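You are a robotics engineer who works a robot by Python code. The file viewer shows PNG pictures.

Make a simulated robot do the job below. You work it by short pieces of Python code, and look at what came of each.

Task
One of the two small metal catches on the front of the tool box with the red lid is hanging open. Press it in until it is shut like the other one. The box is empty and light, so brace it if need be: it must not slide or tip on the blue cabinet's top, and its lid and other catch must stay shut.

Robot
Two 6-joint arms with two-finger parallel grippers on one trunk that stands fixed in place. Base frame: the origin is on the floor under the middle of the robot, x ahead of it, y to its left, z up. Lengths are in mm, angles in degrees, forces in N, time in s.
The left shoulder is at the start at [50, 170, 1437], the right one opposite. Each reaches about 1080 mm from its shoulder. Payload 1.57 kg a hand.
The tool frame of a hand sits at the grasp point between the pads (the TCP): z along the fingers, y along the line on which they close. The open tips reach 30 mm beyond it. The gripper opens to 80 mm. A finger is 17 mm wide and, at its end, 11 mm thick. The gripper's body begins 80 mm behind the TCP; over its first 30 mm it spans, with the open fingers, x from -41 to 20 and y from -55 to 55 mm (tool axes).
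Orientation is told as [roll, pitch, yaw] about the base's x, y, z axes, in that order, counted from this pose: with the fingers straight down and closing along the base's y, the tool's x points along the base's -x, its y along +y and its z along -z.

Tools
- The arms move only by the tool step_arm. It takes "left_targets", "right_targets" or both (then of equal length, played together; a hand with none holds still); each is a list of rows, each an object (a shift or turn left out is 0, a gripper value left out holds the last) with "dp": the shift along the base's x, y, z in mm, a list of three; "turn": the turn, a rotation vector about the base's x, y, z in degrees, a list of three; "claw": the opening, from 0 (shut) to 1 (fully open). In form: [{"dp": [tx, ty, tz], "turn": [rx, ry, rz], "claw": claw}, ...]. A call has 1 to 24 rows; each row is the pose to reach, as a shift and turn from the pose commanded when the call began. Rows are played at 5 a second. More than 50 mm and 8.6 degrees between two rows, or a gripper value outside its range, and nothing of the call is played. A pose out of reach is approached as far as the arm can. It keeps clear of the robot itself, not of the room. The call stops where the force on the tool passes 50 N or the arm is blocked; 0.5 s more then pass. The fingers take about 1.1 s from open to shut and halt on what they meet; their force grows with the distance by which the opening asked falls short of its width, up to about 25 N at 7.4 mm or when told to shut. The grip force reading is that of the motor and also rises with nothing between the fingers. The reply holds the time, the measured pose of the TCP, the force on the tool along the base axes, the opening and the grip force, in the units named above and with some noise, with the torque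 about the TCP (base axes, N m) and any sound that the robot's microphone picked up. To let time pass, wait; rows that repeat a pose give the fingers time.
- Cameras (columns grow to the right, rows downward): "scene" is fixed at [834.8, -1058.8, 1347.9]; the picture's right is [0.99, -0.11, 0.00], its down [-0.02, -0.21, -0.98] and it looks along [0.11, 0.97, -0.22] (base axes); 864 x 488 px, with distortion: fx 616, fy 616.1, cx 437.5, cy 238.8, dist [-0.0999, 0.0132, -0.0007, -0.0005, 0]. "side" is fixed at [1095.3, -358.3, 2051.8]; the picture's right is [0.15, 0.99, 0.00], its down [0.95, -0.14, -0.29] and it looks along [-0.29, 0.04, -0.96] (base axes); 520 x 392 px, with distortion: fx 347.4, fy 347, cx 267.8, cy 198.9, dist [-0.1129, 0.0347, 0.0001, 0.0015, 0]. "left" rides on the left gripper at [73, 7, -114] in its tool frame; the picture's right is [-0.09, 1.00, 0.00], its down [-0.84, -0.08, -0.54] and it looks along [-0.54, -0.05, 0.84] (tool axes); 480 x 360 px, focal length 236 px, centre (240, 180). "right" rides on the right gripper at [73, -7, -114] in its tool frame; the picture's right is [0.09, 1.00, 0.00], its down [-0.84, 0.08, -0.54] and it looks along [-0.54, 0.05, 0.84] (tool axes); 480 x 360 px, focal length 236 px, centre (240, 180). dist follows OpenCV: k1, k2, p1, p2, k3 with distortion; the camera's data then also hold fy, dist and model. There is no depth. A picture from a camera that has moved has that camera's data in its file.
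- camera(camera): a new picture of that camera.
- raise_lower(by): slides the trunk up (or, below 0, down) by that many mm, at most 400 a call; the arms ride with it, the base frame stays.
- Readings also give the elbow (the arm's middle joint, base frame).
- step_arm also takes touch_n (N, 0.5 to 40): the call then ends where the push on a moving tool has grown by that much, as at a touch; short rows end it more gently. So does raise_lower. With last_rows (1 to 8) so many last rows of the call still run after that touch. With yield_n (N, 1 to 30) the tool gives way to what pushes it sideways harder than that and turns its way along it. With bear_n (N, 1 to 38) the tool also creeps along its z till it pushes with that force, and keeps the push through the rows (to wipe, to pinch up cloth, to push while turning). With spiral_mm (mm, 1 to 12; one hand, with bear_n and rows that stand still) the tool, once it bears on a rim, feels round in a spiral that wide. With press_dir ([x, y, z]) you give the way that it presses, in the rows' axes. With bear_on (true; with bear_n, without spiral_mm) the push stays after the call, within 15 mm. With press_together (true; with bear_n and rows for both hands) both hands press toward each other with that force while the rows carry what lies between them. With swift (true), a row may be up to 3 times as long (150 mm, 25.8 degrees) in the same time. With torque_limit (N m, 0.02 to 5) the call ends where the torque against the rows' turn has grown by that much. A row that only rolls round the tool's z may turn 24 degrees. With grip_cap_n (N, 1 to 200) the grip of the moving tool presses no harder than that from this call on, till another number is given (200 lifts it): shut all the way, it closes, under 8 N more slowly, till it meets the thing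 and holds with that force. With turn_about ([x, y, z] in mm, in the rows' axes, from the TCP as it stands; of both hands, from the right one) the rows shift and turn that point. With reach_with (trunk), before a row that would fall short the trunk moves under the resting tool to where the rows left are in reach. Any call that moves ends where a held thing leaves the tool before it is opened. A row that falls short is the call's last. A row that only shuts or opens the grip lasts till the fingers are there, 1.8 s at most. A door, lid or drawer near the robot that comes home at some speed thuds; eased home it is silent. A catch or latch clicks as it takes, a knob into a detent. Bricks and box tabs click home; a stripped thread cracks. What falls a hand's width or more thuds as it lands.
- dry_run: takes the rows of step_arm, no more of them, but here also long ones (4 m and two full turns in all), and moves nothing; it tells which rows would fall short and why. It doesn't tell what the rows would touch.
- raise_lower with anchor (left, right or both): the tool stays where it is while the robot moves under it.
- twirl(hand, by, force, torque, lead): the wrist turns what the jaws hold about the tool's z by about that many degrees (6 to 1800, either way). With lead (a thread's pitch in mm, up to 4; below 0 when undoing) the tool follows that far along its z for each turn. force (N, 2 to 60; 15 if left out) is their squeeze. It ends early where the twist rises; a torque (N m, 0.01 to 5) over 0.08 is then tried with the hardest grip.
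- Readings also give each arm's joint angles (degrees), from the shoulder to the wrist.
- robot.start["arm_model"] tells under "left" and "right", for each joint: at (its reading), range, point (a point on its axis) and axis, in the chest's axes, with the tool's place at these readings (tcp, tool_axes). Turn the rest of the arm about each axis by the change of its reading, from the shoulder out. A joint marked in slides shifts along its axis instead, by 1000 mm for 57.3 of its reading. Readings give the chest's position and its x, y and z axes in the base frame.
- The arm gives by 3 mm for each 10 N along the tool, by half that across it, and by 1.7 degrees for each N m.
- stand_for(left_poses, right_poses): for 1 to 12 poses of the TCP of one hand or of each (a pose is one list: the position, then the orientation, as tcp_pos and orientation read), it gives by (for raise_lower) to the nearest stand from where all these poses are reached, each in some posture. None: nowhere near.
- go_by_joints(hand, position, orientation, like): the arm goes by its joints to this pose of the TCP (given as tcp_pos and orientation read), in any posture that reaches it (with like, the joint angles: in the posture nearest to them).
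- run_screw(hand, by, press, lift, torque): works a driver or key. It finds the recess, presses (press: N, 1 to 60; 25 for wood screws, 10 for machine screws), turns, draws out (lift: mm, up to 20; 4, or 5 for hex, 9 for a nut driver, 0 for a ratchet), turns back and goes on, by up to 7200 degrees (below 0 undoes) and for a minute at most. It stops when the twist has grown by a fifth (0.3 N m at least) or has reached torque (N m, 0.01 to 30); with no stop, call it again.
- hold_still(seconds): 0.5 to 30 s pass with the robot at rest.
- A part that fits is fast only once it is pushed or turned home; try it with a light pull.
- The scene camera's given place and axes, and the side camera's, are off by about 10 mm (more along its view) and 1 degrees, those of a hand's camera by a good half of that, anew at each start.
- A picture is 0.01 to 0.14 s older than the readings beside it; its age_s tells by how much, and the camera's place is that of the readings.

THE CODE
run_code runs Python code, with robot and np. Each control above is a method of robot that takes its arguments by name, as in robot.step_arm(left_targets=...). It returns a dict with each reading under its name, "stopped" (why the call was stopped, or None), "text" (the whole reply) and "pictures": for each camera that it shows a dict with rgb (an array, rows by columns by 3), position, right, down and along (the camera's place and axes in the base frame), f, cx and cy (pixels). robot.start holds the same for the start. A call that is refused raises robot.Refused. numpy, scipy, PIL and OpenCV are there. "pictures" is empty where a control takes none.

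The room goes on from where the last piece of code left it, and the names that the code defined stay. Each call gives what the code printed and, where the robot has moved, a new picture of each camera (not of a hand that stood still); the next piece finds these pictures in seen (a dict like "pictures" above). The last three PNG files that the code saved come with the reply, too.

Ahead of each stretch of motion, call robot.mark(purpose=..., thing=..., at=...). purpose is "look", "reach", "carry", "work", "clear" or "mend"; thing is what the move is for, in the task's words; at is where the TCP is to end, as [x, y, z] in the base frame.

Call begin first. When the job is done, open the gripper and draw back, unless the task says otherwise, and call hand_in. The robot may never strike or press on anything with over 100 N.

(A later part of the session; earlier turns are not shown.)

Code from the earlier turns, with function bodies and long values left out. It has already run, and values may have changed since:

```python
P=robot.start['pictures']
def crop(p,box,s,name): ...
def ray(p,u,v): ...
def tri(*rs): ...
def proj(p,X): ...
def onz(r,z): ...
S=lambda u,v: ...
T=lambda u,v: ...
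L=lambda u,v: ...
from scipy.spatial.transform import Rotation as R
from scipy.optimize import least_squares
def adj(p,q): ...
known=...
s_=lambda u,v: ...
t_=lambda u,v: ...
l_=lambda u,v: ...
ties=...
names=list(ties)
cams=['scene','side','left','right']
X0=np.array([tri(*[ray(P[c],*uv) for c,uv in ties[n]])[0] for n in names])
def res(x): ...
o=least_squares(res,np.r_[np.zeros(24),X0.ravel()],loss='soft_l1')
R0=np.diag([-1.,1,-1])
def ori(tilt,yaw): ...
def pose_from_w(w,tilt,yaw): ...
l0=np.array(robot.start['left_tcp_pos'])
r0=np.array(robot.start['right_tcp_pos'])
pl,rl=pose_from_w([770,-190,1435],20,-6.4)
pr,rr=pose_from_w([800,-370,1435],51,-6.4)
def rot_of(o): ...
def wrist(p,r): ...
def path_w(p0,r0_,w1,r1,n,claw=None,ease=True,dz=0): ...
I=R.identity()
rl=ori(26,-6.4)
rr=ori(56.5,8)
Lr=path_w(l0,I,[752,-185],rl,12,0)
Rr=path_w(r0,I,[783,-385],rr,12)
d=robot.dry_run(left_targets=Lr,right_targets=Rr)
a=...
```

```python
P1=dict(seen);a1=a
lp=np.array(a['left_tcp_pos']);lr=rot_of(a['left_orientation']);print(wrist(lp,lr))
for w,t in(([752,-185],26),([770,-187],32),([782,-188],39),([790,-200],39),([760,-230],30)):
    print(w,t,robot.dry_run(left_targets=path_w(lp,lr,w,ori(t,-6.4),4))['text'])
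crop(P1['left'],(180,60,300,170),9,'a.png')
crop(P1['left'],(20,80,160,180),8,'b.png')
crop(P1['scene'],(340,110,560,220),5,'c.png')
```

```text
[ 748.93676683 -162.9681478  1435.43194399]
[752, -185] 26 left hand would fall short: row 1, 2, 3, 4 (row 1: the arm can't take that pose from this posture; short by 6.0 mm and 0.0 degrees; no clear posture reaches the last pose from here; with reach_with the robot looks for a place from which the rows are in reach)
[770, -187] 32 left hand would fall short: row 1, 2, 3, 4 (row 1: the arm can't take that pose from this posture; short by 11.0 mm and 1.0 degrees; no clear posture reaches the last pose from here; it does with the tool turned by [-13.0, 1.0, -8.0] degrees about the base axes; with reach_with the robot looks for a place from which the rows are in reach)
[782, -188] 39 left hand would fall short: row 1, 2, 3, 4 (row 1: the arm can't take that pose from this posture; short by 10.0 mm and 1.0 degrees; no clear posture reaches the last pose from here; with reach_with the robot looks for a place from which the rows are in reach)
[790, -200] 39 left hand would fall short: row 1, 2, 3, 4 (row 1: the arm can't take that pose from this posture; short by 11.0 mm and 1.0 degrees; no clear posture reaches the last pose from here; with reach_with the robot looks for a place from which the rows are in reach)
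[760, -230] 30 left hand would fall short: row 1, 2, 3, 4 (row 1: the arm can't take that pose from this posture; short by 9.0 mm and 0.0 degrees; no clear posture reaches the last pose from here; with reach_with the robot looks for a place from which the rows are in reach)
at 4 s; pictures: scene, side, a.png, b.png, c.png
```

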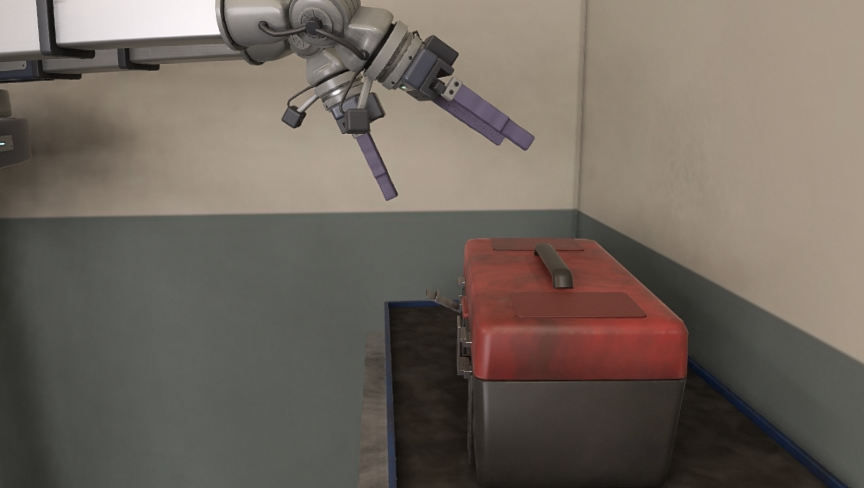

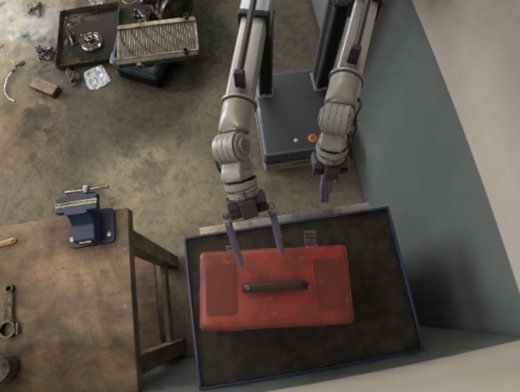

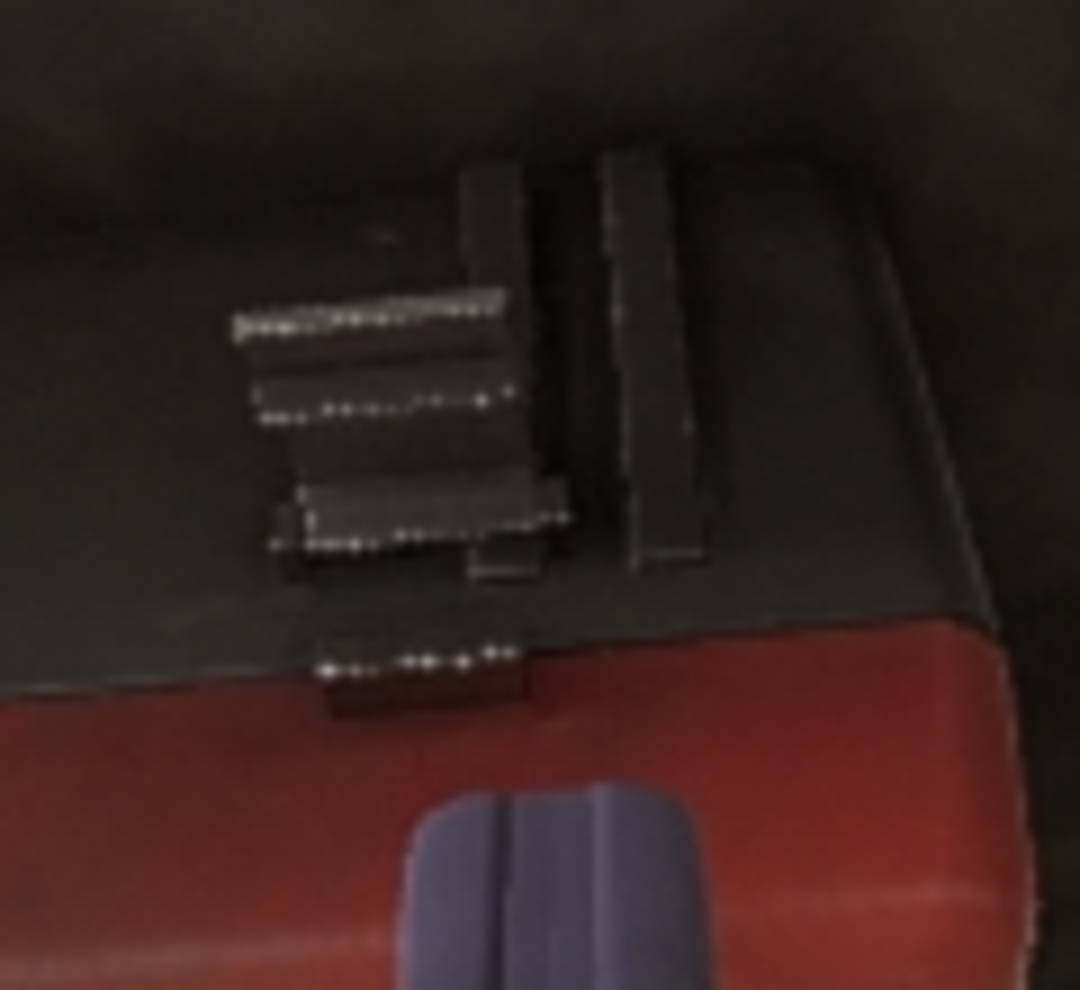

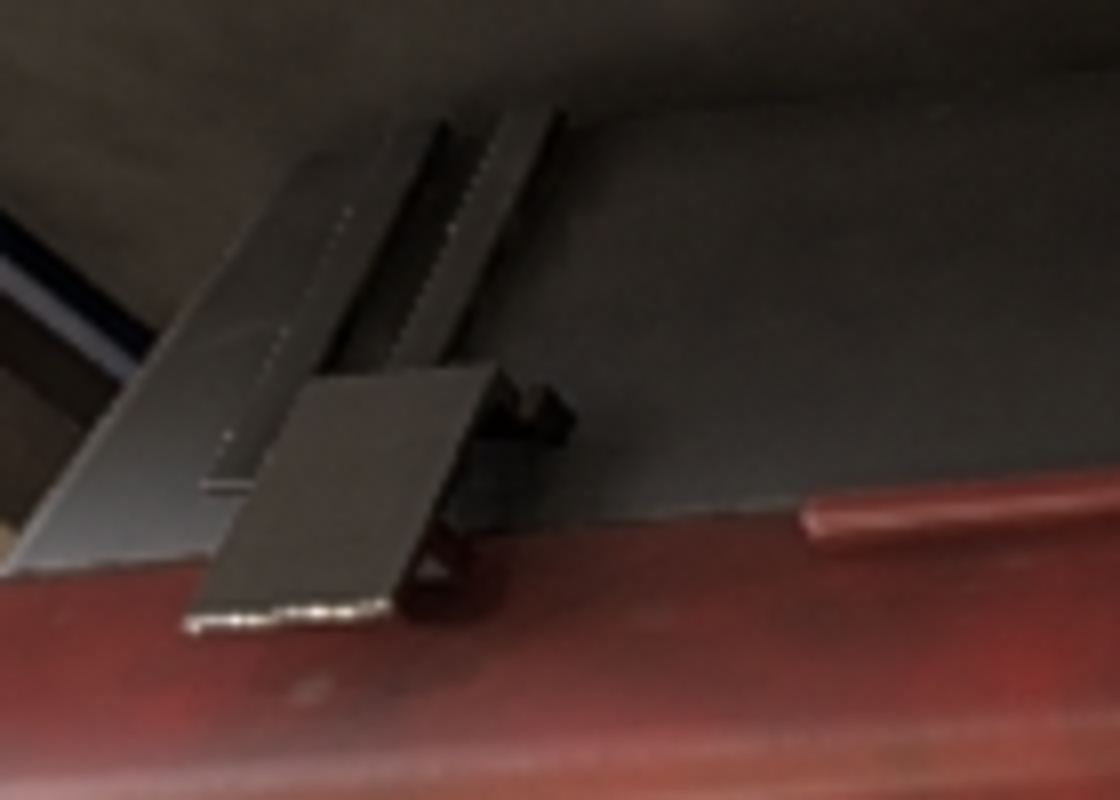

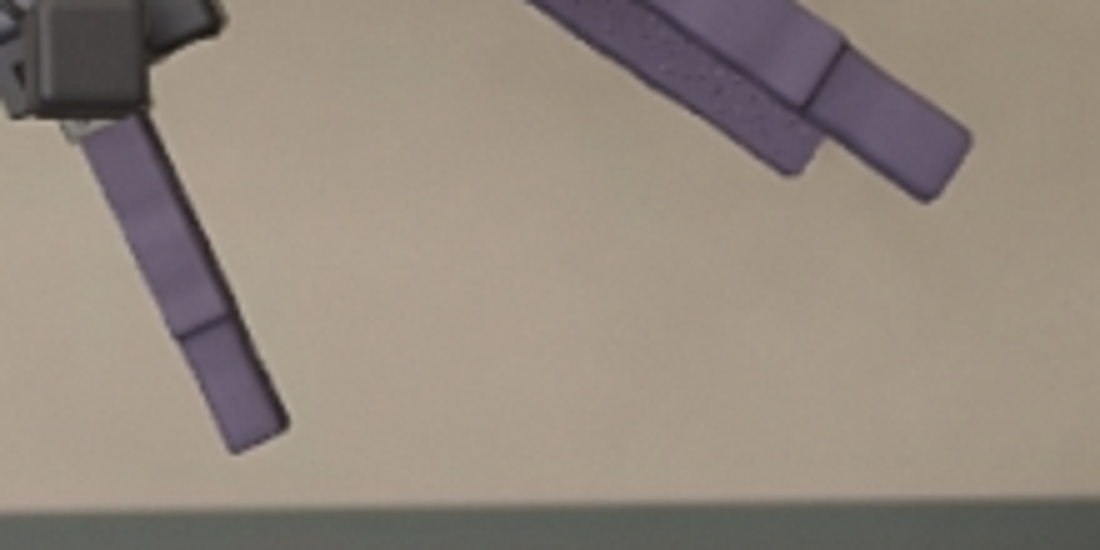

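```python
rp=np.array(a['right_tcp_pos']);rr_=rot_of(a['right_orientation']);print(wrist(rp,rr_))
print('R left',robot.dry_run(right_targets=path_w(rp,rr_,[785,-360],rr_,4))['text'])
print('R right',robot.dry_run(right_targets=path_w(rp,rr_,[785,-420],ori(56.5,15),4))['text'])
for w,t,y in(([760,-150],26,-20),([790,-150],39,-20),([790,-165],39,-14),([785,-170],39,-6.4),([749,-170],24.6,-6.1)):
    print(w,t,y,robot.dry_run(left_targets=path_w(lp,lr,w,ori(t,y),4))['text'][:200])
print('both',robot.dry_run(left_targets=path_w(lp,lr,[752,-185],rl,4),right_targets=path_w(rp,rr_,[785,-430],ori(56.5,15),4))['text'])
```

```text
[ 782.2630378  -382.21216685 1435.3842841 ]
R left every row is in reach
R right every row is in reach
[760, -150] 26 -20 left hand would fall short: row 1, 2, 3, 4 (row 1: the arm can't take that pose from this posture; short by 4.0 mm and 2.0 degrees; no clear posture reaches the last pose from here; it does with the t
[790, -150] 39 -20 left hand would fall short: row 1, 2, 3, 4 (row 1: the arm can't take that pose from this posture; short by 10.0 mm and 2.0 degrees; no clear posture reaches the last pose from here; with reach_with t
[790, -165] 39 -14 left hand would fall short: row 1, 2, 3, 4 (row 1: the arm can't take that pose from this posture; short by 11.0 mm and 2.0 degrees; no clear posture reaches the last pose from here; with reach_with t
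[785, -170] 39 -6.4 left hand would fall short: row 1, 2, 3, 4 (row 1: the arm can't take that pose from this posture; short by 10.0 mm and 1.0 degrees; no clear posture reaches the last pose from here; with reach_with t
[749, -170] 24.6 -6.1 left hand would fall short: row 2, 3, 4 (row 2: the arm can't take that pose from this posture; short by 4.0 mm and 0.0 degrees; no clear posture reaches the last pose from here; with reach_with the r
both left hand would fall short: row 1, 2, 3, 4 (row 1: the arm can't take that pose from this posture; short by 6.0 mm and 0.0 degrees; no clear posture reaches the last pose from here; with reach_with the robot looks for a place from which the rows are in reach)
at 4 s; pictures: scene, side
```

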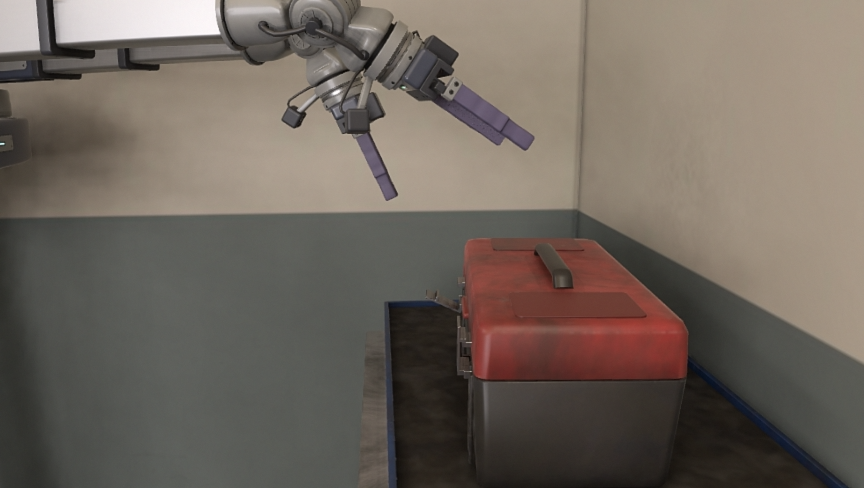

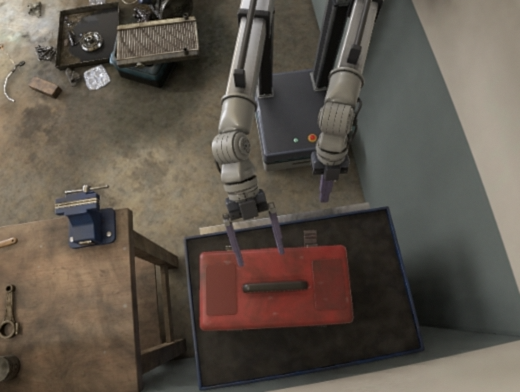

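```python
w=wrist(lp,lr)
def t_(rows):
    s=robot.dry_run(left_targets=rows)['text'];return s[:170].replace('left hand would fall short','X').replace("the arm can't take that pose from this posture",'')
for d in([0,0,0],[10,0,0],[30,0,0],[-10,0,0],[0,10,0],[0,30,0],[0,-10,0],[20,20,0],[27,-13,0],[-27,13,0],[-13,-27,0]):
    print(d,t_([{'dp':d}]))
for t,y in((30,-6.1),(20,-6.1),(24.6,-12),(24.6,0),(24.6,10)):
    print(t,y,t_(path_w(lp,lr,w,ori(t,y),3)))
```

```text
[0, 0, 0] every row is in reach
[10, 0, 0] X: row 1 (row 1: ; short by 9.0 mm and 0.0 degrees; no clear posture reaches the last pose from her
[30, 0, 0] X: row 1 (row 1: ; short by 10.0 mm and 0.0 degrees; no clear posture reaches the last pose from he
[-10, 0, 0] X: row 1 (row 1: ; short by 9.0 mm and 0.0 degrees; no clear posture reaches the last pose from her
[0, 10, 0] X: row 1 (row 1: ; short by 9.0 mm and 0.0 degrees; no clear posture reaches the last pose from her
[0, 30, 0] X: row 1 (row 1: ; short by 10.0 mm and 0.0 degrees; no clear posture reaches the last pose from he
[0, -10, 0] X: row 1 (row 1: ; short by 10.0 mm and 0.0 degrees; no clear posture reaches the last pose from he
[20, 20, 0] X: row 1 (row 1: ; short by 10.0 mm and 0.0 degrees; no clear posture reaches the last pose from he
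[27, -13, 0] X: row 1 (row 1: ; short by 10.0 mm and 0.0 degrees; no clear posture reaches the last pose from he
[-27, 13, 0] X: row 1 (row 1: ; short by 10.0 mm and 0.0 degrees; no clear posture reaches the last pose from he
[-13, -27, 0] X: row 1 (row 1: ; short by 11.0 mm and 0.0 degrees; no clear posture reaches the last pose from he
30 -6.1 X: row 2, 3 (row 2: ; short by 10.0 mm and 2.0 degrees; no clear posture reaches the last pose from
20 -6.1 X: row 1, 2, 3 (row 1: ; short by 4.0 mm and 1.0 degrees; no clear posture reaches the last pose fr
24.6 -12 X: row 2, 3 (row 2: ; short by 5.0 mm and 2.0 degrees; no clear posture reaches the last pose from 
24.6 0 X: row 2, 3 (row 2: ; short by 5.0 mm and 2.0 degrees; no clear posture reaches the last pose from 
24.6 10 X: row 1, 2, 3 (row 1: ; short by 4.0 mm and 2.0 degrees; no clear posture reaches the last pose fr
at 4 s; pictures: scene, side
```

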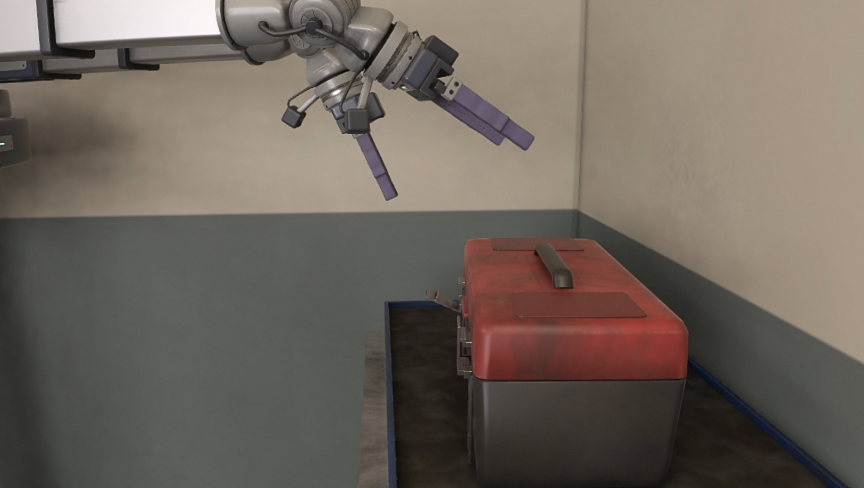

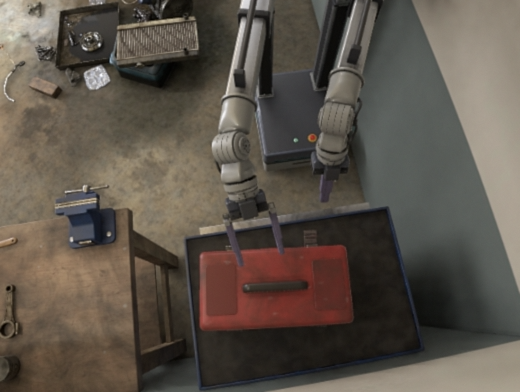

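```python
print(robot.dry_run(left_targets=[{'dp':[0,10,0],'claw':0.1}])['text'])
print(robot.dry_run(left_targets=[{'dp':[0,0,0],'claw':0.2},{'dp':[0,10,0],'claw':1}])['text'])
print(robot.dry_run(left_targets=[{'dp':[0,200,0]}])['text'])
print(robot.dry_run(left_targets=[{'dp':[0,1,0]},{'dp':[0,2,0]},{'dp':[0,3,0]},{'dp':[0,4,0]},{'dp':[0,6,0]}])['text'])
print(robot.stand_for(left_poses=[[719,196,1215,0,0,0]])['text'])
print(robot.stand_for(left_poses=[[850,-196,1237,0,-26,-6.4]])['text'])
print(robot.stand_for(left_poses=[[850,-196,1087,0,-26,-6.4]])['text'])
```

```text
left hand would fall short: row 1 (row 1: the arm can't take that pose from this posture; short by 9.0 mm and 0.0 degrees; no clear posture reaches the last pose from here; with reach_with the robot looks for a place from which the rows are in reach)
left hand would fall short: row 2 (row 2: the arm can't take that pose from this posture; short by 9.0 mm and 0.0 degrees; no clear posture reaches the last pose from here; with reach_with the robot looks for a place from which the rows are in reach)
left hand would fall short: row 1 (row 1: the arm can't take that pose from this posture; short by 170.0 mm and 0.0 degrees; no clear posture reaches the last pose from here; with reach_with the robot looks for a place from which the rows are in reach)
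left hand would fall short: row 2, 3, 4, 5 (row 2: the arm can't take that pose from this posture; short by 3.0 mm and 0.0 degrees; no clear posture reaches the last pose from here; with reach_with the robot looks for a place from which the rows are in reach)
by: 0.0
by: 0.0
by: None
at 4 s; pictures: scene, side
```

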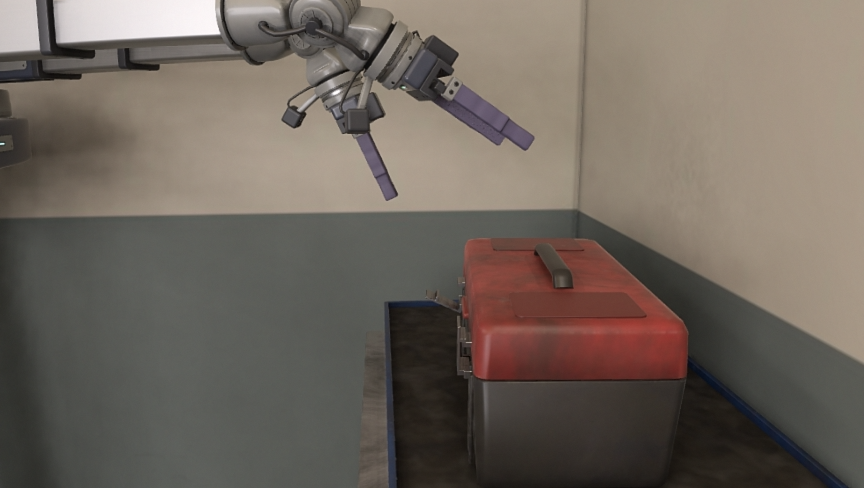

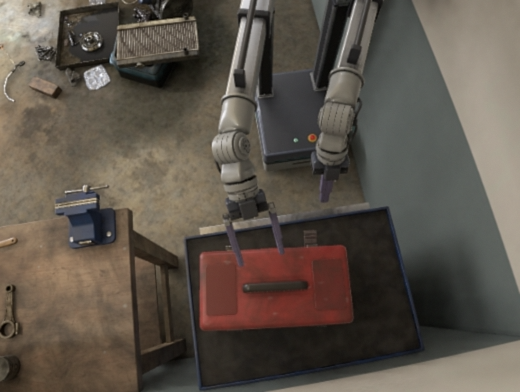

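```python
for dz in(-4,-3,-2,-1,-.5,.5,1,2,3,4):
    print(dz,t_([{'dp':[0,0,dz]},{'dp':[5,-10,dz]},{'dp':[8,-22,dz]}]))
for dz in(-4,-3,-2,-1,-.5,.5,1,2,3,4):
    print('R',dz,robot.dry_run(right_targets=[{'dp':[0,0,dz]},{'dp':[5,-10,dz]}])['text'][:60])
```

```text
-4 every row is in reach
-3 every row is in reach
-2 every row is in reach
-1 every row is in reach
-0.5 X: row 2, 3 (row 2: ; short by 12.0 mm and 0.0 degrees; no clear posture reaches the last pose from
0.5 X: row 1, 2, 3 (row 1: ; short by 3.0 mm and 0.0 degrees; no clear posture reaches the last pose fr
1 X: row 1, 2, 3 (row 1: ; short by 4.0 mm and 0.0 degrees; no clear posture reaches the last pose fr
2 X: row 1, 2, 3 (row 1: ; short by 5.0 mm and 0.0 degrees; no clear posture reaches the last pose fr
3 X: row 1, 2, 3 (row 1: ; short by 6.0 mm and 0.0 degrees; no clear posture reaches the last pose fr
4 X: row 1, 2, 3 (row 1: ; short by 7.0 mm and 0.0 degrees; no clear posture reaches the last pose fr
R -4 every row is in reach
R -3 every row is in reach
R -2 every row is in reach
R -1 every row is in reach
R -0.5 every row is in reach
R 0.5 every row is in reach
R 1 every row is in reach
R 2 every row is in reach
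R 3 right hand would fall short: row 1, 2 (row 1: the arm can't 
R 4 right hand would fall short: row 1, 2 (row 1: the arm can't
at 4 s; pictures: scene, side
```

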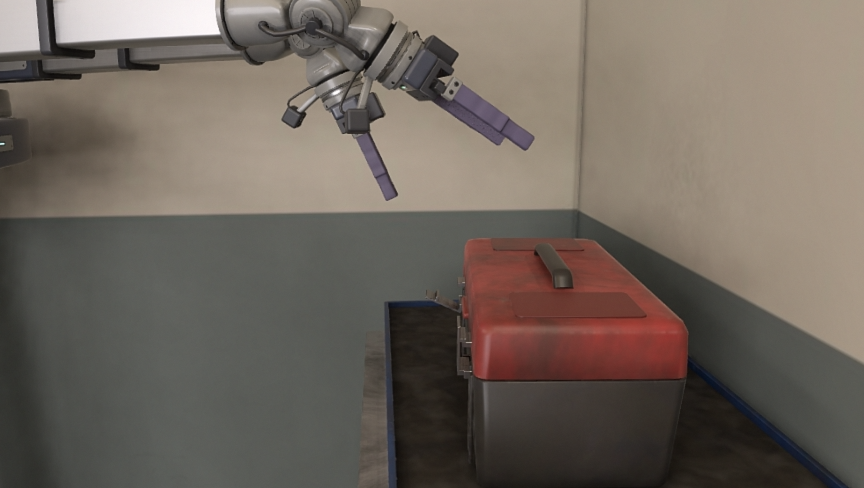

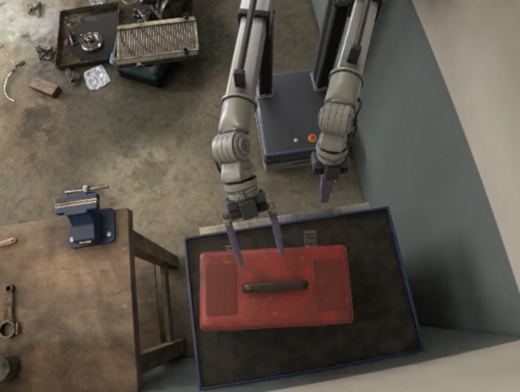

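```python
for dz in(-9,-8,-7,-6,-5):
    print(dz,t_([{'dp':[0,0,dz]},{'dp':[5,-10,dz]}])[:30],'| R',robot.dry_run(right_targets=[{'dp':[0,0,dz+1]},{'dp':[5,-10,dz+1]}])['text'][:30])
def tool(p,r,v): return np.array(p)+r.apply(R0@np.array(v,float))
c_=lambda u,v:(340+u/5-.5,110+v/5-.5)
known2=known+[('scene',tool(lp,lr,[8.5,-9,30]),c_(233,456)),('scene',tool(lp,lr,[-8.5,-9,30]),c_(289,428)),
 ('scene',tool(rp,rr_,[8.5,-49,30]),c_(930,207)),('scene',tool(rp,rr_,[-8.5,-49,30]),c_(976,138)),('scene',tool(rp,rr_,[8.5,40,30]),c_(795,181))]
la=lambda u,v:('left1',(180+u/9-.5,60+v/9-.5));lb=lambda u,v:('left1',(20+u/8-.5,80+v/8-.5))
ties2=dict(ties)
ties2['tipN']=[s_(157,465),t_(742,213),la(236,328)];ties2['tipF']=[s_(160,420),t_(818,210),l_(103,262),la(503,305)]
ties2['shutTopN']=[s_(348,643),t_(275,305),lb(187,622)];ties2['shutTopF']=[s_(346,577),t_(350,301),lb(390,603)]
ties2['shutBotN']=[s_(343,930),lb(310,377)]
ties2['keepN']=[s_(347,380),la(320,668)];ties2['keepF']=[s_(347,343),la(520,652),l_(120,433)]
names=list(ties2)
def cam_of(c,x):
    if c=='scene':return adj(P['scene'],x[0:6])
    if c=='side':return adj(P['side'],x[6:12])
    if c=='right':return adj(P['right'],x[18:24])
    if c=='left':return adj(P['left'],x[12:18])
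    if c=='left1':return adj(P1['left'],np.r_[lr.apply(x[12:15]),lr.apply(x[15:18])])
known2+=[('left1',tool(lp,lr,[8.5,0,30]),la(552,790)[1])]
X0=np.array([tri(*[ray(cam_of(c,o.x),*uv) for c,uv in ties2[n]])[0] for n in names])
def res2(x):
    C={c:cam_of(c,x) for c in('scene','side','right','left','left1')};X=x[24:].reshape(-1,3);r=[]
    for i in range(4):
        k=1 if i<2 else .55
        r+=list(x[6*i:6*i+3]/(8*k))+list(x[6*i+3:6*i+6]/(.7*k))
    for c,Y,uv in known2:r+=list((proj(C[c],Y)-uv)/.7)
    for n,Y in zip(names,X):
        for c,uv in ties2[n]:r+=list((proj(C[c],Y)-uv)/(2.5 if n.startswith('cab') else .7))
    return np.array(r)
o2=least_squares(res2,np.r_[o.x[:24],X0.ravel()],loss='soft_l1')
print(o2.x[:24].reshape(4,6).round(2),o2.cost)
G=dict(zip(names,o2.x[24:].reshape(-1,3)))
for n in names:print(n,G[n].round(1))
print(res2(o2.x)[24:24+2*len(known2)].round(1))
```

```text
-9 X: row 1, 2 (row 1: ; short by | R right hand would fall short: r
-8 X: row 1, 2 (row 1: ; short by | R right hand would fall short: r
-7 X: row 1, 2 (row 1: ; short by | R right hand would fall short: r
-6 X: row 1 (row 1: ; short by 3. | R right hand would fall short: r
-5 every row is in reach | R every row is in reach
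Traceback (most recent call last):
  File "code12", line 10, in <module>
    ties2['tipN']=[s_(157,465),t_(742,213),la(236,328)];ties2['tipF']=[s_(160,420),t_(818,210),l_(103,262),la(503,305)]
                               ~~^^^^^^^^^
TypeError: t_() takes 1 positional argument but 2 were given
at 4 s; pictures: scene, side
```

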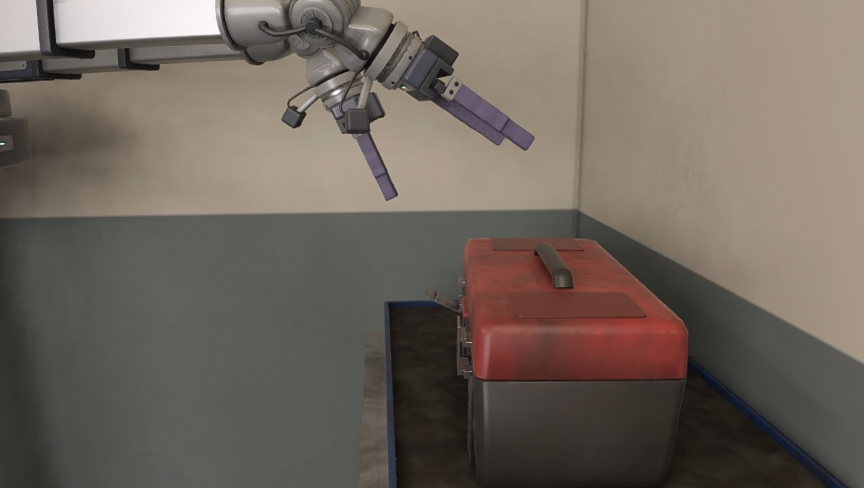

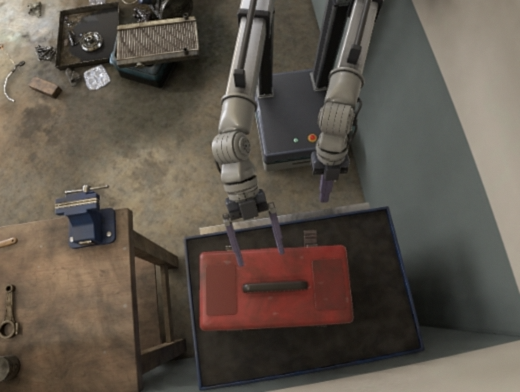

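```python
dry=t_
t_=lambda u,v:('side',(180+u/6-.5,195+v/6-.5))
ties2['tipN']=[s_(157,465),t_(742,213),la(236,328)];ties2['tipF']=[s_(160,420),t_(818,210),l_(103,262),la(503,305)]
ties2['shutTopN']=[s_(348,643),t_(275,305),lb(187,622)];ties2['shutTopF']=[s_(346,577),t_(350,301),lb(390,603)]
ties2['shutBotN']=[s_(343,930),lb(310,377)]
ties2['keepN']=[s_(347,380),la(320,668)];ties2['keepF']=[s_(347,343),la(520,652),l_(120,433)]
names=list(ties2)
def cam_of(c,x):
    if c=='scene':return adj(P['scene'],x[0:6])
    if c=='side':return adj(P['side'],x[6:12])
    if c=='right':return adj(P['right'],x[18:24])
    if c=='left':return adj(P['left'],x[12:18])
    if c=='left1':return adj(P1['left'],np.r_[lr.apply(x[12:15]),lr.apply(x[15:18])])
known2+=[('left1',tool(lp,lr,[8.5,0,30]),la(552,790)[1])]
X0=np.array([tri(*[ray(cam_of(c,o.x),*uv) for c,uv in ties2[n]])[0] for n in names])
def res2(x):
    C={c:cam_of(c,x) for c in('scene','side','right','left','left1')};X=x[24:].reshape(-1,3);r=[]
    for i in range(4):
        k=1 if i<2 else .55
        r+=list(x[6*i:6*i+3]/(8*k))+list(x[6*i+3:6*i+6]/(.7*k))
    for c,Y,uv in known2:r+=list((proj(C[c],Y)-uv)/.7)
    for n,Y in zip(names,X):
        for c,uv in ties2[n]:r+=list((proj(C[c],Y)-uv)/(2.5 if n.startswith('cab') else .7))
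    return np.array(r)
o2=least_squares(res2,np.r_[o.x[:24],X0.ravel()],loss='soft_l1')
print(o2.x[:24].reshape(4,6).round(2),o2.cost)
G=dict(zip(names,o2.x[24:].reshape(-1,3)))
for n in names:print(n,G[n].round(1))
print(res2(o2.x)[24:24+2*len(known2)].round(1))
Cs=cam_of('scene',o2.x)
def ony(r,y):
    o_,d=r;return (o_+d*(y-o_[1])/d[1]).round(1)
for n,uv in (('open plate outer foot',(360,558)),('open tip outer',(153,470)),('foot top',(365,510))):
    print(n,ony(ray(Cs,*s_(*uv)[1]),G['tipN'][1]-4*(n!='open tip outer')))
```

```text
[[  2.84   8.23 -10.37   0.2   -0.3    1.  ]
 [ -0.13  -1.49   4.52   0.29   0.45  -0.22]
 [ -6.64  -1.11   4.98  -0.18  -0.62   0.04]
 [ -0.07  -0.99   0.21  -0.05  -0.    -0.04]] 12.261336182928844
tipN [ 897.7 -221.  1072.7]
tipF [ 901.6 -185.1 1072.7]
shutTopN [ 914.9 -446.5 1111.5]
shutTopF [ 918.6 -412.1 1111.3]
pLff [1002.9 -145.3 1140.6]
pLnf [ 993.6 -221.8 1139.9]
pRnf [ 964.5 -500.  1140.2]
pRff [ 973.1 -423.6 1141. ]
pRnb [1090.3 -512.8 1140.8]
cabFF [841.6  86.4 966. ]
cabNF [ 843.4 -585.   949.6]
shutBotN [ 914.6 -446.4 1057. ]
keepN [ 942.5 -221.7 1092.7]
keepF [ 946.2 -192.1 1092.9]
[ 1.5  0.1 -0.2  0.   0.  -0.2  0.  -0.4  0.4 -0.6 -0.3 -0.   0.8  0.
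 -0.1 -0.  -0.5 -0.  -1.   1.   0.4 -0.5 -0.4 -0.   0.9 -0.5 -0.4 -0.4]
open plate outer foot [ 945.9 -225.  1049.7]
open tip outer [ 897.  -221.  1071.5]
foot top [ 946.9 -225.  1061.7]
at 4 s; pictures: none, as the robot has not moved
```

```python
robot.mark(purpose='reach',thing='lid of the tool box, to brace it',at=[964.5,-357.7,1174.6])
a=robot.raise_lower(by=-140);print(a['text'])
```

```text
time: 5.9
left_tcp_pos: [840.1, -171.9, 1094.8]
left_orientation: [0.1, -24.6, -6.0]
left_ft_force: [-0.2, -0.3, -0.3]
left_ft_torque: [-0.05, 0.0, 0.02]
left_width: 0.2
left_grip_force: 19.7
left_joint angles: [-25.4, 0.0, 10.0, 11.4, -8.6, -66.9, 21.1]
left_elbow: [658.4, -120.3, 1297.9]
right_tcp_pos: [963.9, -358.2, 1175.4]
right_orientation: [-0.1, -56.5, 7.9]
right_ft_force: [-0.5, -0.1, 0.5]
right_ft_torque: [0.02, 0.03, 0.0]
right_width: 79.8
right_grip_force: 0.0
right_joint angles: [16.2, 0.0, 9.6, 11.2, 31.6, -40.2, -39.0]
right_elbow: [684.1, -355.2, 1299.2]
trunk travel left (down, up): [-802.0, 168.0]
chest position: [0.3, -0.2, 1296.5]
chest axes: [[1.0, 0.0, -0.0008], [0.0, 1.0, 0.0007], [0.0008, -0.0007, 1.0]]
at 6 s; pictures: scene, right, left, side
```

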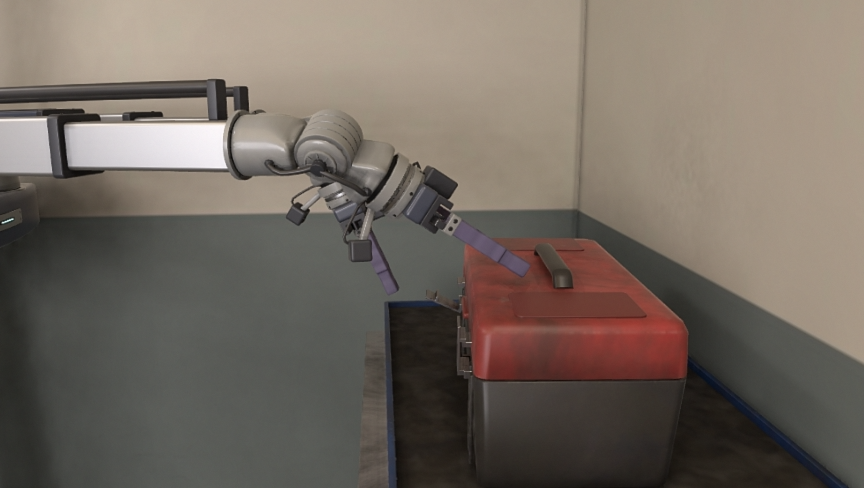

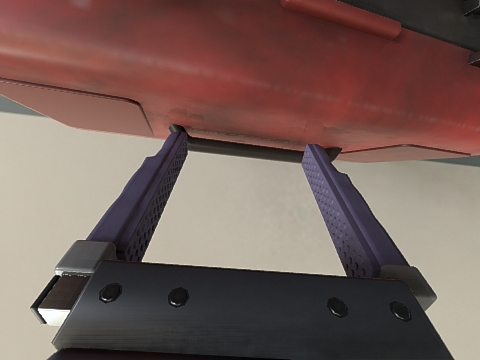

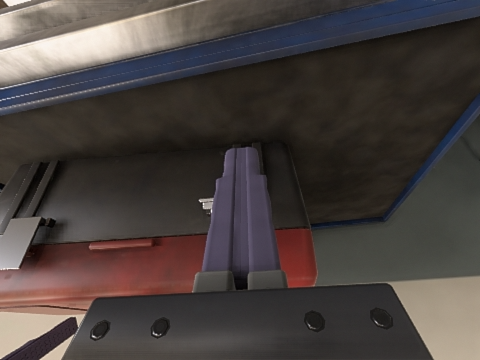

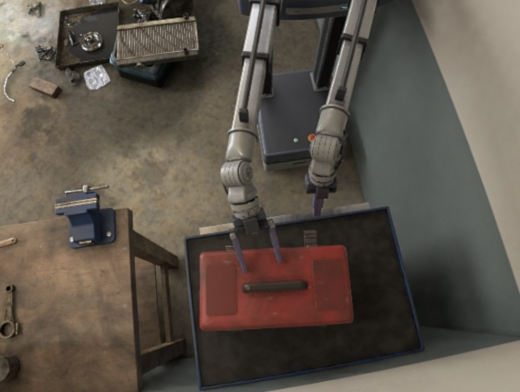

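```python
P2=dict(seen);a2=a
robot.mark(purpose='work',thing='lid of the tool box, to brace it',at=[964,-358,1162])
a=robot.raise_lower(by=-16,touch_n=14);print(a['text'])
```

```text
time: 7.7
left_tcp_pos: [840.2, -171.0, 1080.7]
left_orientation: [0.0, -24.6, -6.0]
left_ft_force: [0.6, -0.2, 0.3]
left_ft_torque: [0.01, 0.02, -0.02]
left_width: 0.2
left_grip_force: 19.7
left_joint angles: [-25.4, 0.0, 10.0, 11.4, -8.6, -66.9, 21.1]
left_elbow: [656.2, -117.4, 1283.7]
right_tcp_pos: [962.7, -359.4, 1162.2]
right_orientation: [0.0, -57.3, 7.5]
right_ft_force: [-0.4, 0.1, 5.2]
right_ft_torque: [-0.01, -0.09, 0.0]
right_width: 79.8
right_grip_force: 0.0
right_joint angles: [16.3, 0.0, 9.5, 11.1, 32.3, -39.5, -39.4]
right_elbow: [683.3, -354.2, 1281.9]
trunk travel left (down, up): [-788.0, 182.0]
chest position: [1.1, -0.9, 1282.4]
chest axes: [[1.0, 0.0, -0.0003], [0.0, 1.0, 0.0006], [0.0003, -0.0006, 1.0]]
stopped: the force on the tool changed by as much as was asked; the commanded pose is now the measured one
at 8 s; pictures: scene, right, left, side
```

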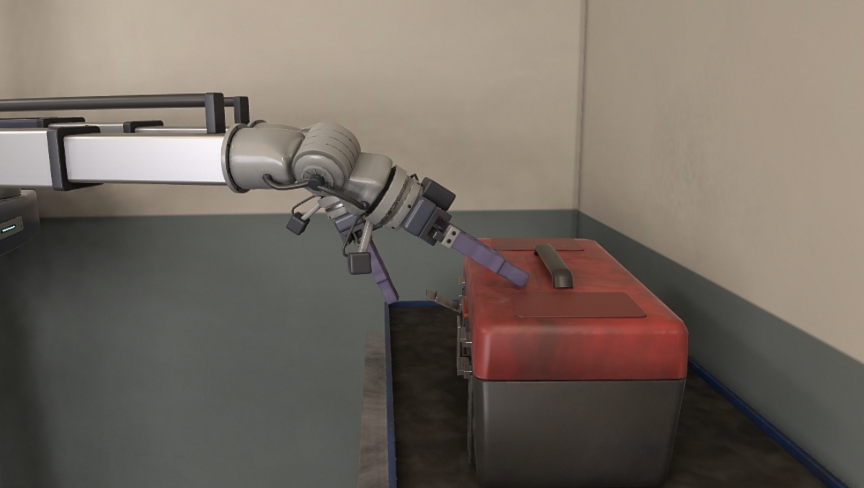

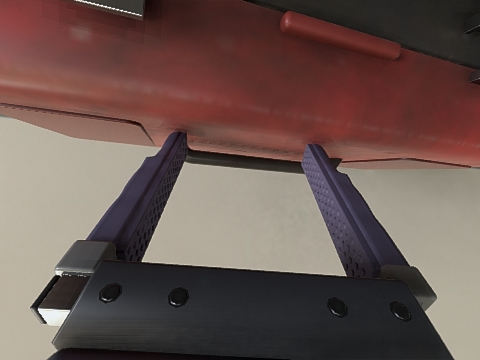

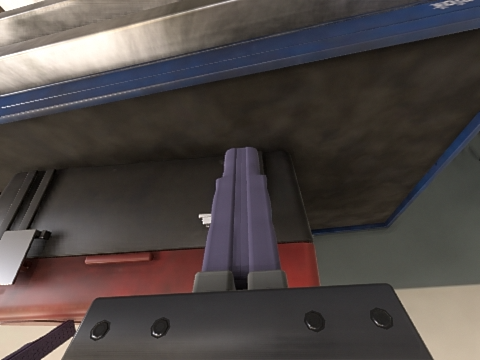

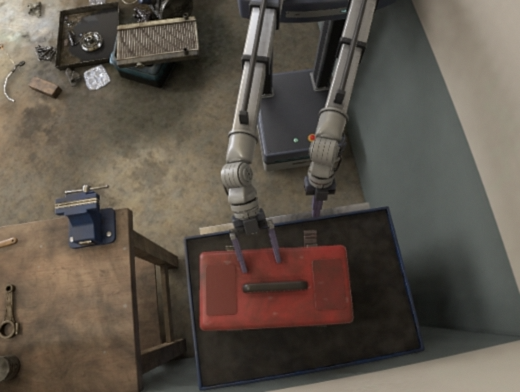

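```python
lp=np.array(a['left_tcp_pos']);lr=rot_of(a['left_orientation']);rp=np.array(a['right_tcp_pos']);rr_=rot_of(a['right_orientation'])
for dz in(-5,-4,-3,-2,-1,0,1,2,3,4):
    print(dz,dry([{'dp':[0,0,dz]},{'dp':[5,-10,dz]}])[:14],'| R',robot.dry_run(right_targets=[{'dp':[0,0,dz]},{'dp':[5,-10,dz]}])['text'][:14])
wl=wrist(lp,lr);print(wl,tool(lp,lr,[-8.5,0,30]),tool(rp,rr_,[8.5,0,30]))
YAW=-6.3
def line_y(x): return -203-(x-899)*0.110
def left_pose(ex,ez,wz):
    ts=np.linspace(15,55,4001);t=ts[np.argmin(abs(wz-250*np.cos(np.radians(ts))+8.5*np.sin(np.radians(ts))-ez))]
    r=ori(t,YAW);return np.array([ex,line_y(ex),ez])-r.apply(R0@np.array([-8.5,0,30.])),r,t
print(left_pose(892,1060,wl[2]))
```

```text
-5 X: row 1, 2 (r | R right hand wou
-4 X: row 1, 2 (r | R right hand wou
-3 every row is i | R every row is i
-2 every row is i | R every row is i
-1 every row is i | R every row is i
0 every row is i | R every row is i
1 every row is i | R every row is i
2 every row is i | R every row is i
3 X: row 1, 2 (r | R every row is i
4 X: row 1, 2 (r | R right hand wou
[ 749.11992024 -161.42709787 1280.73194399] [ 860.30618023 -173.1132447  1056.96130346] [ 983.17658905 -356.70420591 1138.83994874]
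(array([ 871.28634369, -199.94319105, 1083.19407138]), Rotation.from_matrix(array([[ 8.92451653e-01,  1.09734311e-01, -4.37593909e-01],
                            [-9.85275797e-02,  9.93960955e-01,  4.83108173e-02],
                            [ 4.40252614e-01,  3.46944695e-18,  8.97873953e-01]])), np.float64(26.12))
at 8 s; pictures: scene, side
```

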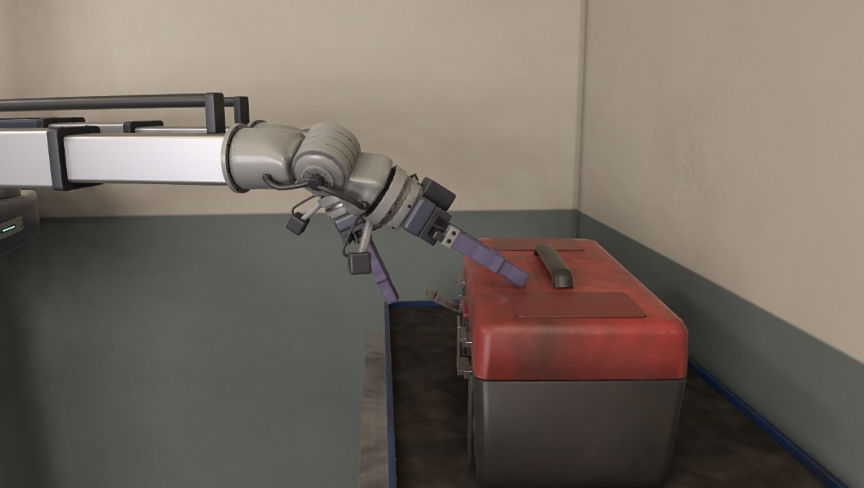

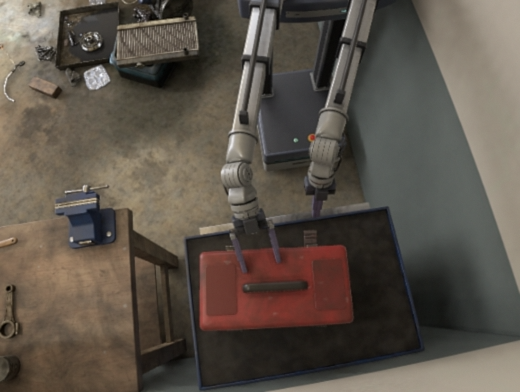

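```python
def row(p0,r0_,p,r,dz=0,**k): return dict(dp=[float(v) for v in (p-p0+[0,0,dz])],turn=[float(v) for v in (r*r0_.inv()).as_rotvec(degrees=True)],**k)
pT,rT,_=left_pose(892,1060,wl[2])
Lr=path_w(lp,lr,wrist(pT,rT),rT,5,dz=-0.5)
tipR=tool(rp,rr_,[8.5,0,30]);ax=rr_.apply([0,1,0]);Rr=[]
for i in range(1,6):
    r=R.from_rotvec(ax*np.radians(0.95*i/5))*rr_
    p=tipR+[0,0,-3.4*i/5]-r.apply(R0@np.array([8.5,0,30.]));Rr.append(row(rp,rr_,p,r))
print(wrist(p,r)-wrist(rp,rr_))
d=robot.dry_run(left_targets=Lr,right_targets=Rr);print(d['text'])
if 'every row is in reach' in d['text']:
    robot.mark(purpose='reach',thing='open catch',at=[float(v) for v in pT])
    a=robot.step_arm(left_targets=Lr,right_targets=Rr);print(a['text'])
    Lcmd=(lp+Lr[-1]['dp'],rT)
```

```text
[ 2.36574395  0.3114561  -0.00764895]
every row is in reach
time: 9.3
left_tcp_pos: [870.5, -200.7, 1084.2]
left_orientation: [0.1, -25.8, -6.4]
left_ft_force: [-0.4, 0.3, 0.3]
left_ft_torque: [0.02, -0.01, -0.03]
left_width: 0.2
left_grip_force: 19.4
left_joint angles: [-26.3, 0.0, 11.1, 12.4, -9.3, -66.0, 21.8]
left_elbow: [685.1, -144.7, 1284.5]
right_tcp_pos: [963.1, -358.5, 1163.6]
right_orientation: [0.1, -56.9, 7.3]
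right_ft_force: [0.0, -0.5, 15.6]
right_ft_torque: [-0.07, -0.33, 0.0]
right_width: 79.8
right_grip_force: 0.0
right_joint angles: [16.2, 0.0, 9.6, 11.1, 31.4, -39.8, -38.5]
right_elbow: [686.6, -354.2, 1283.3]
left joints allow a turn about the tool's z of: [190.0, -150.0]
right joints allow a turn about the tool's z of: [210.0, -130.0]
trunk travel left (down, up): [-788.0, 182.0]
chest position: [-1.5, -0.5, 1282.7]
chest axes: [[1.0, 0.0, 0.0005], [0.0, 1.0, 0.0003], [-0.0005, -0.0003, 1.0]]
at 9 s; pictures: scene, left, side
```

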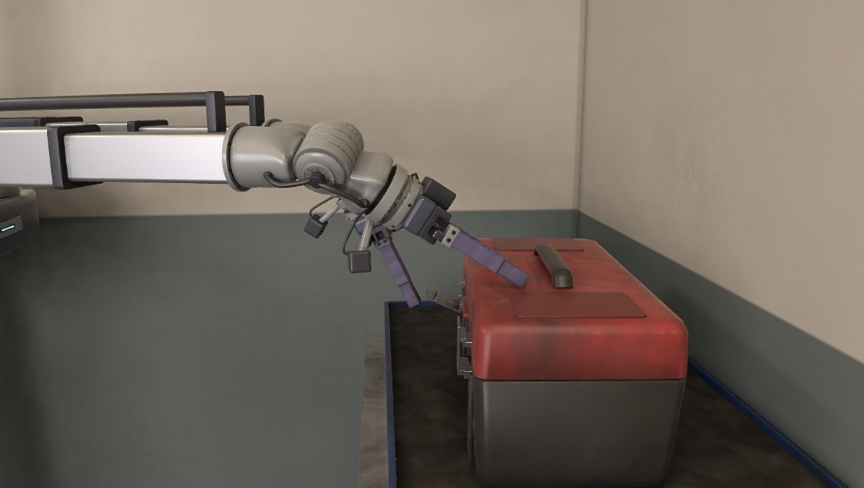

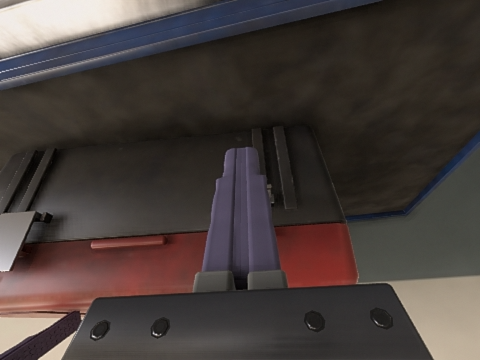

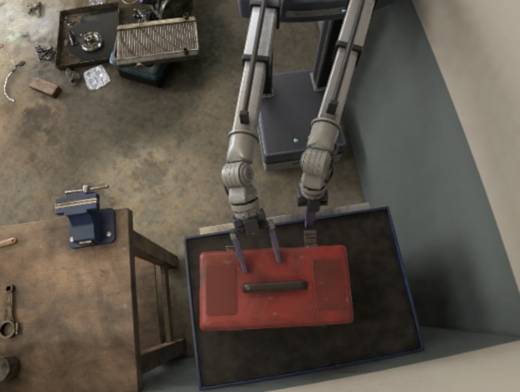

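```python
P3=dict(seen);a3=a
lp=np.array(a['left_tcp_pos']);lr=rot_of(a['left_orientation'])
crop(P3['scene'],(390,260,490,340),10,'a.png');crop(P3['side'],(280,195,350,265),12,'b.png');crop(P3['left'],(190,135,310,245),8,'c.png')
Cl=adj(P3['left'],np.r_[lr.apply(o2.x[12:15]),lr.apply(o2.x[15:18])])
for n in('tipN','tipF','keepN','keepF'):print(n,((proj(Cl,G[n])+.5-[190,135])*8).round())
print(((proj(Cs,tool(lp,lr,[-8.5,-9,30]))+.5-[390,260])*10).round(),tool(lp,lr,[-8.5,0,30]))
```

```text
tipN [258. 431.]
tipF [648. 400.]
keepN [361. 790.]
keepF [639. 774.]
[303. 436.] [ 891.08639511 -202.95644598 1060.88994234]
at 9 s; pictures: a.png, b.png, c.png
```

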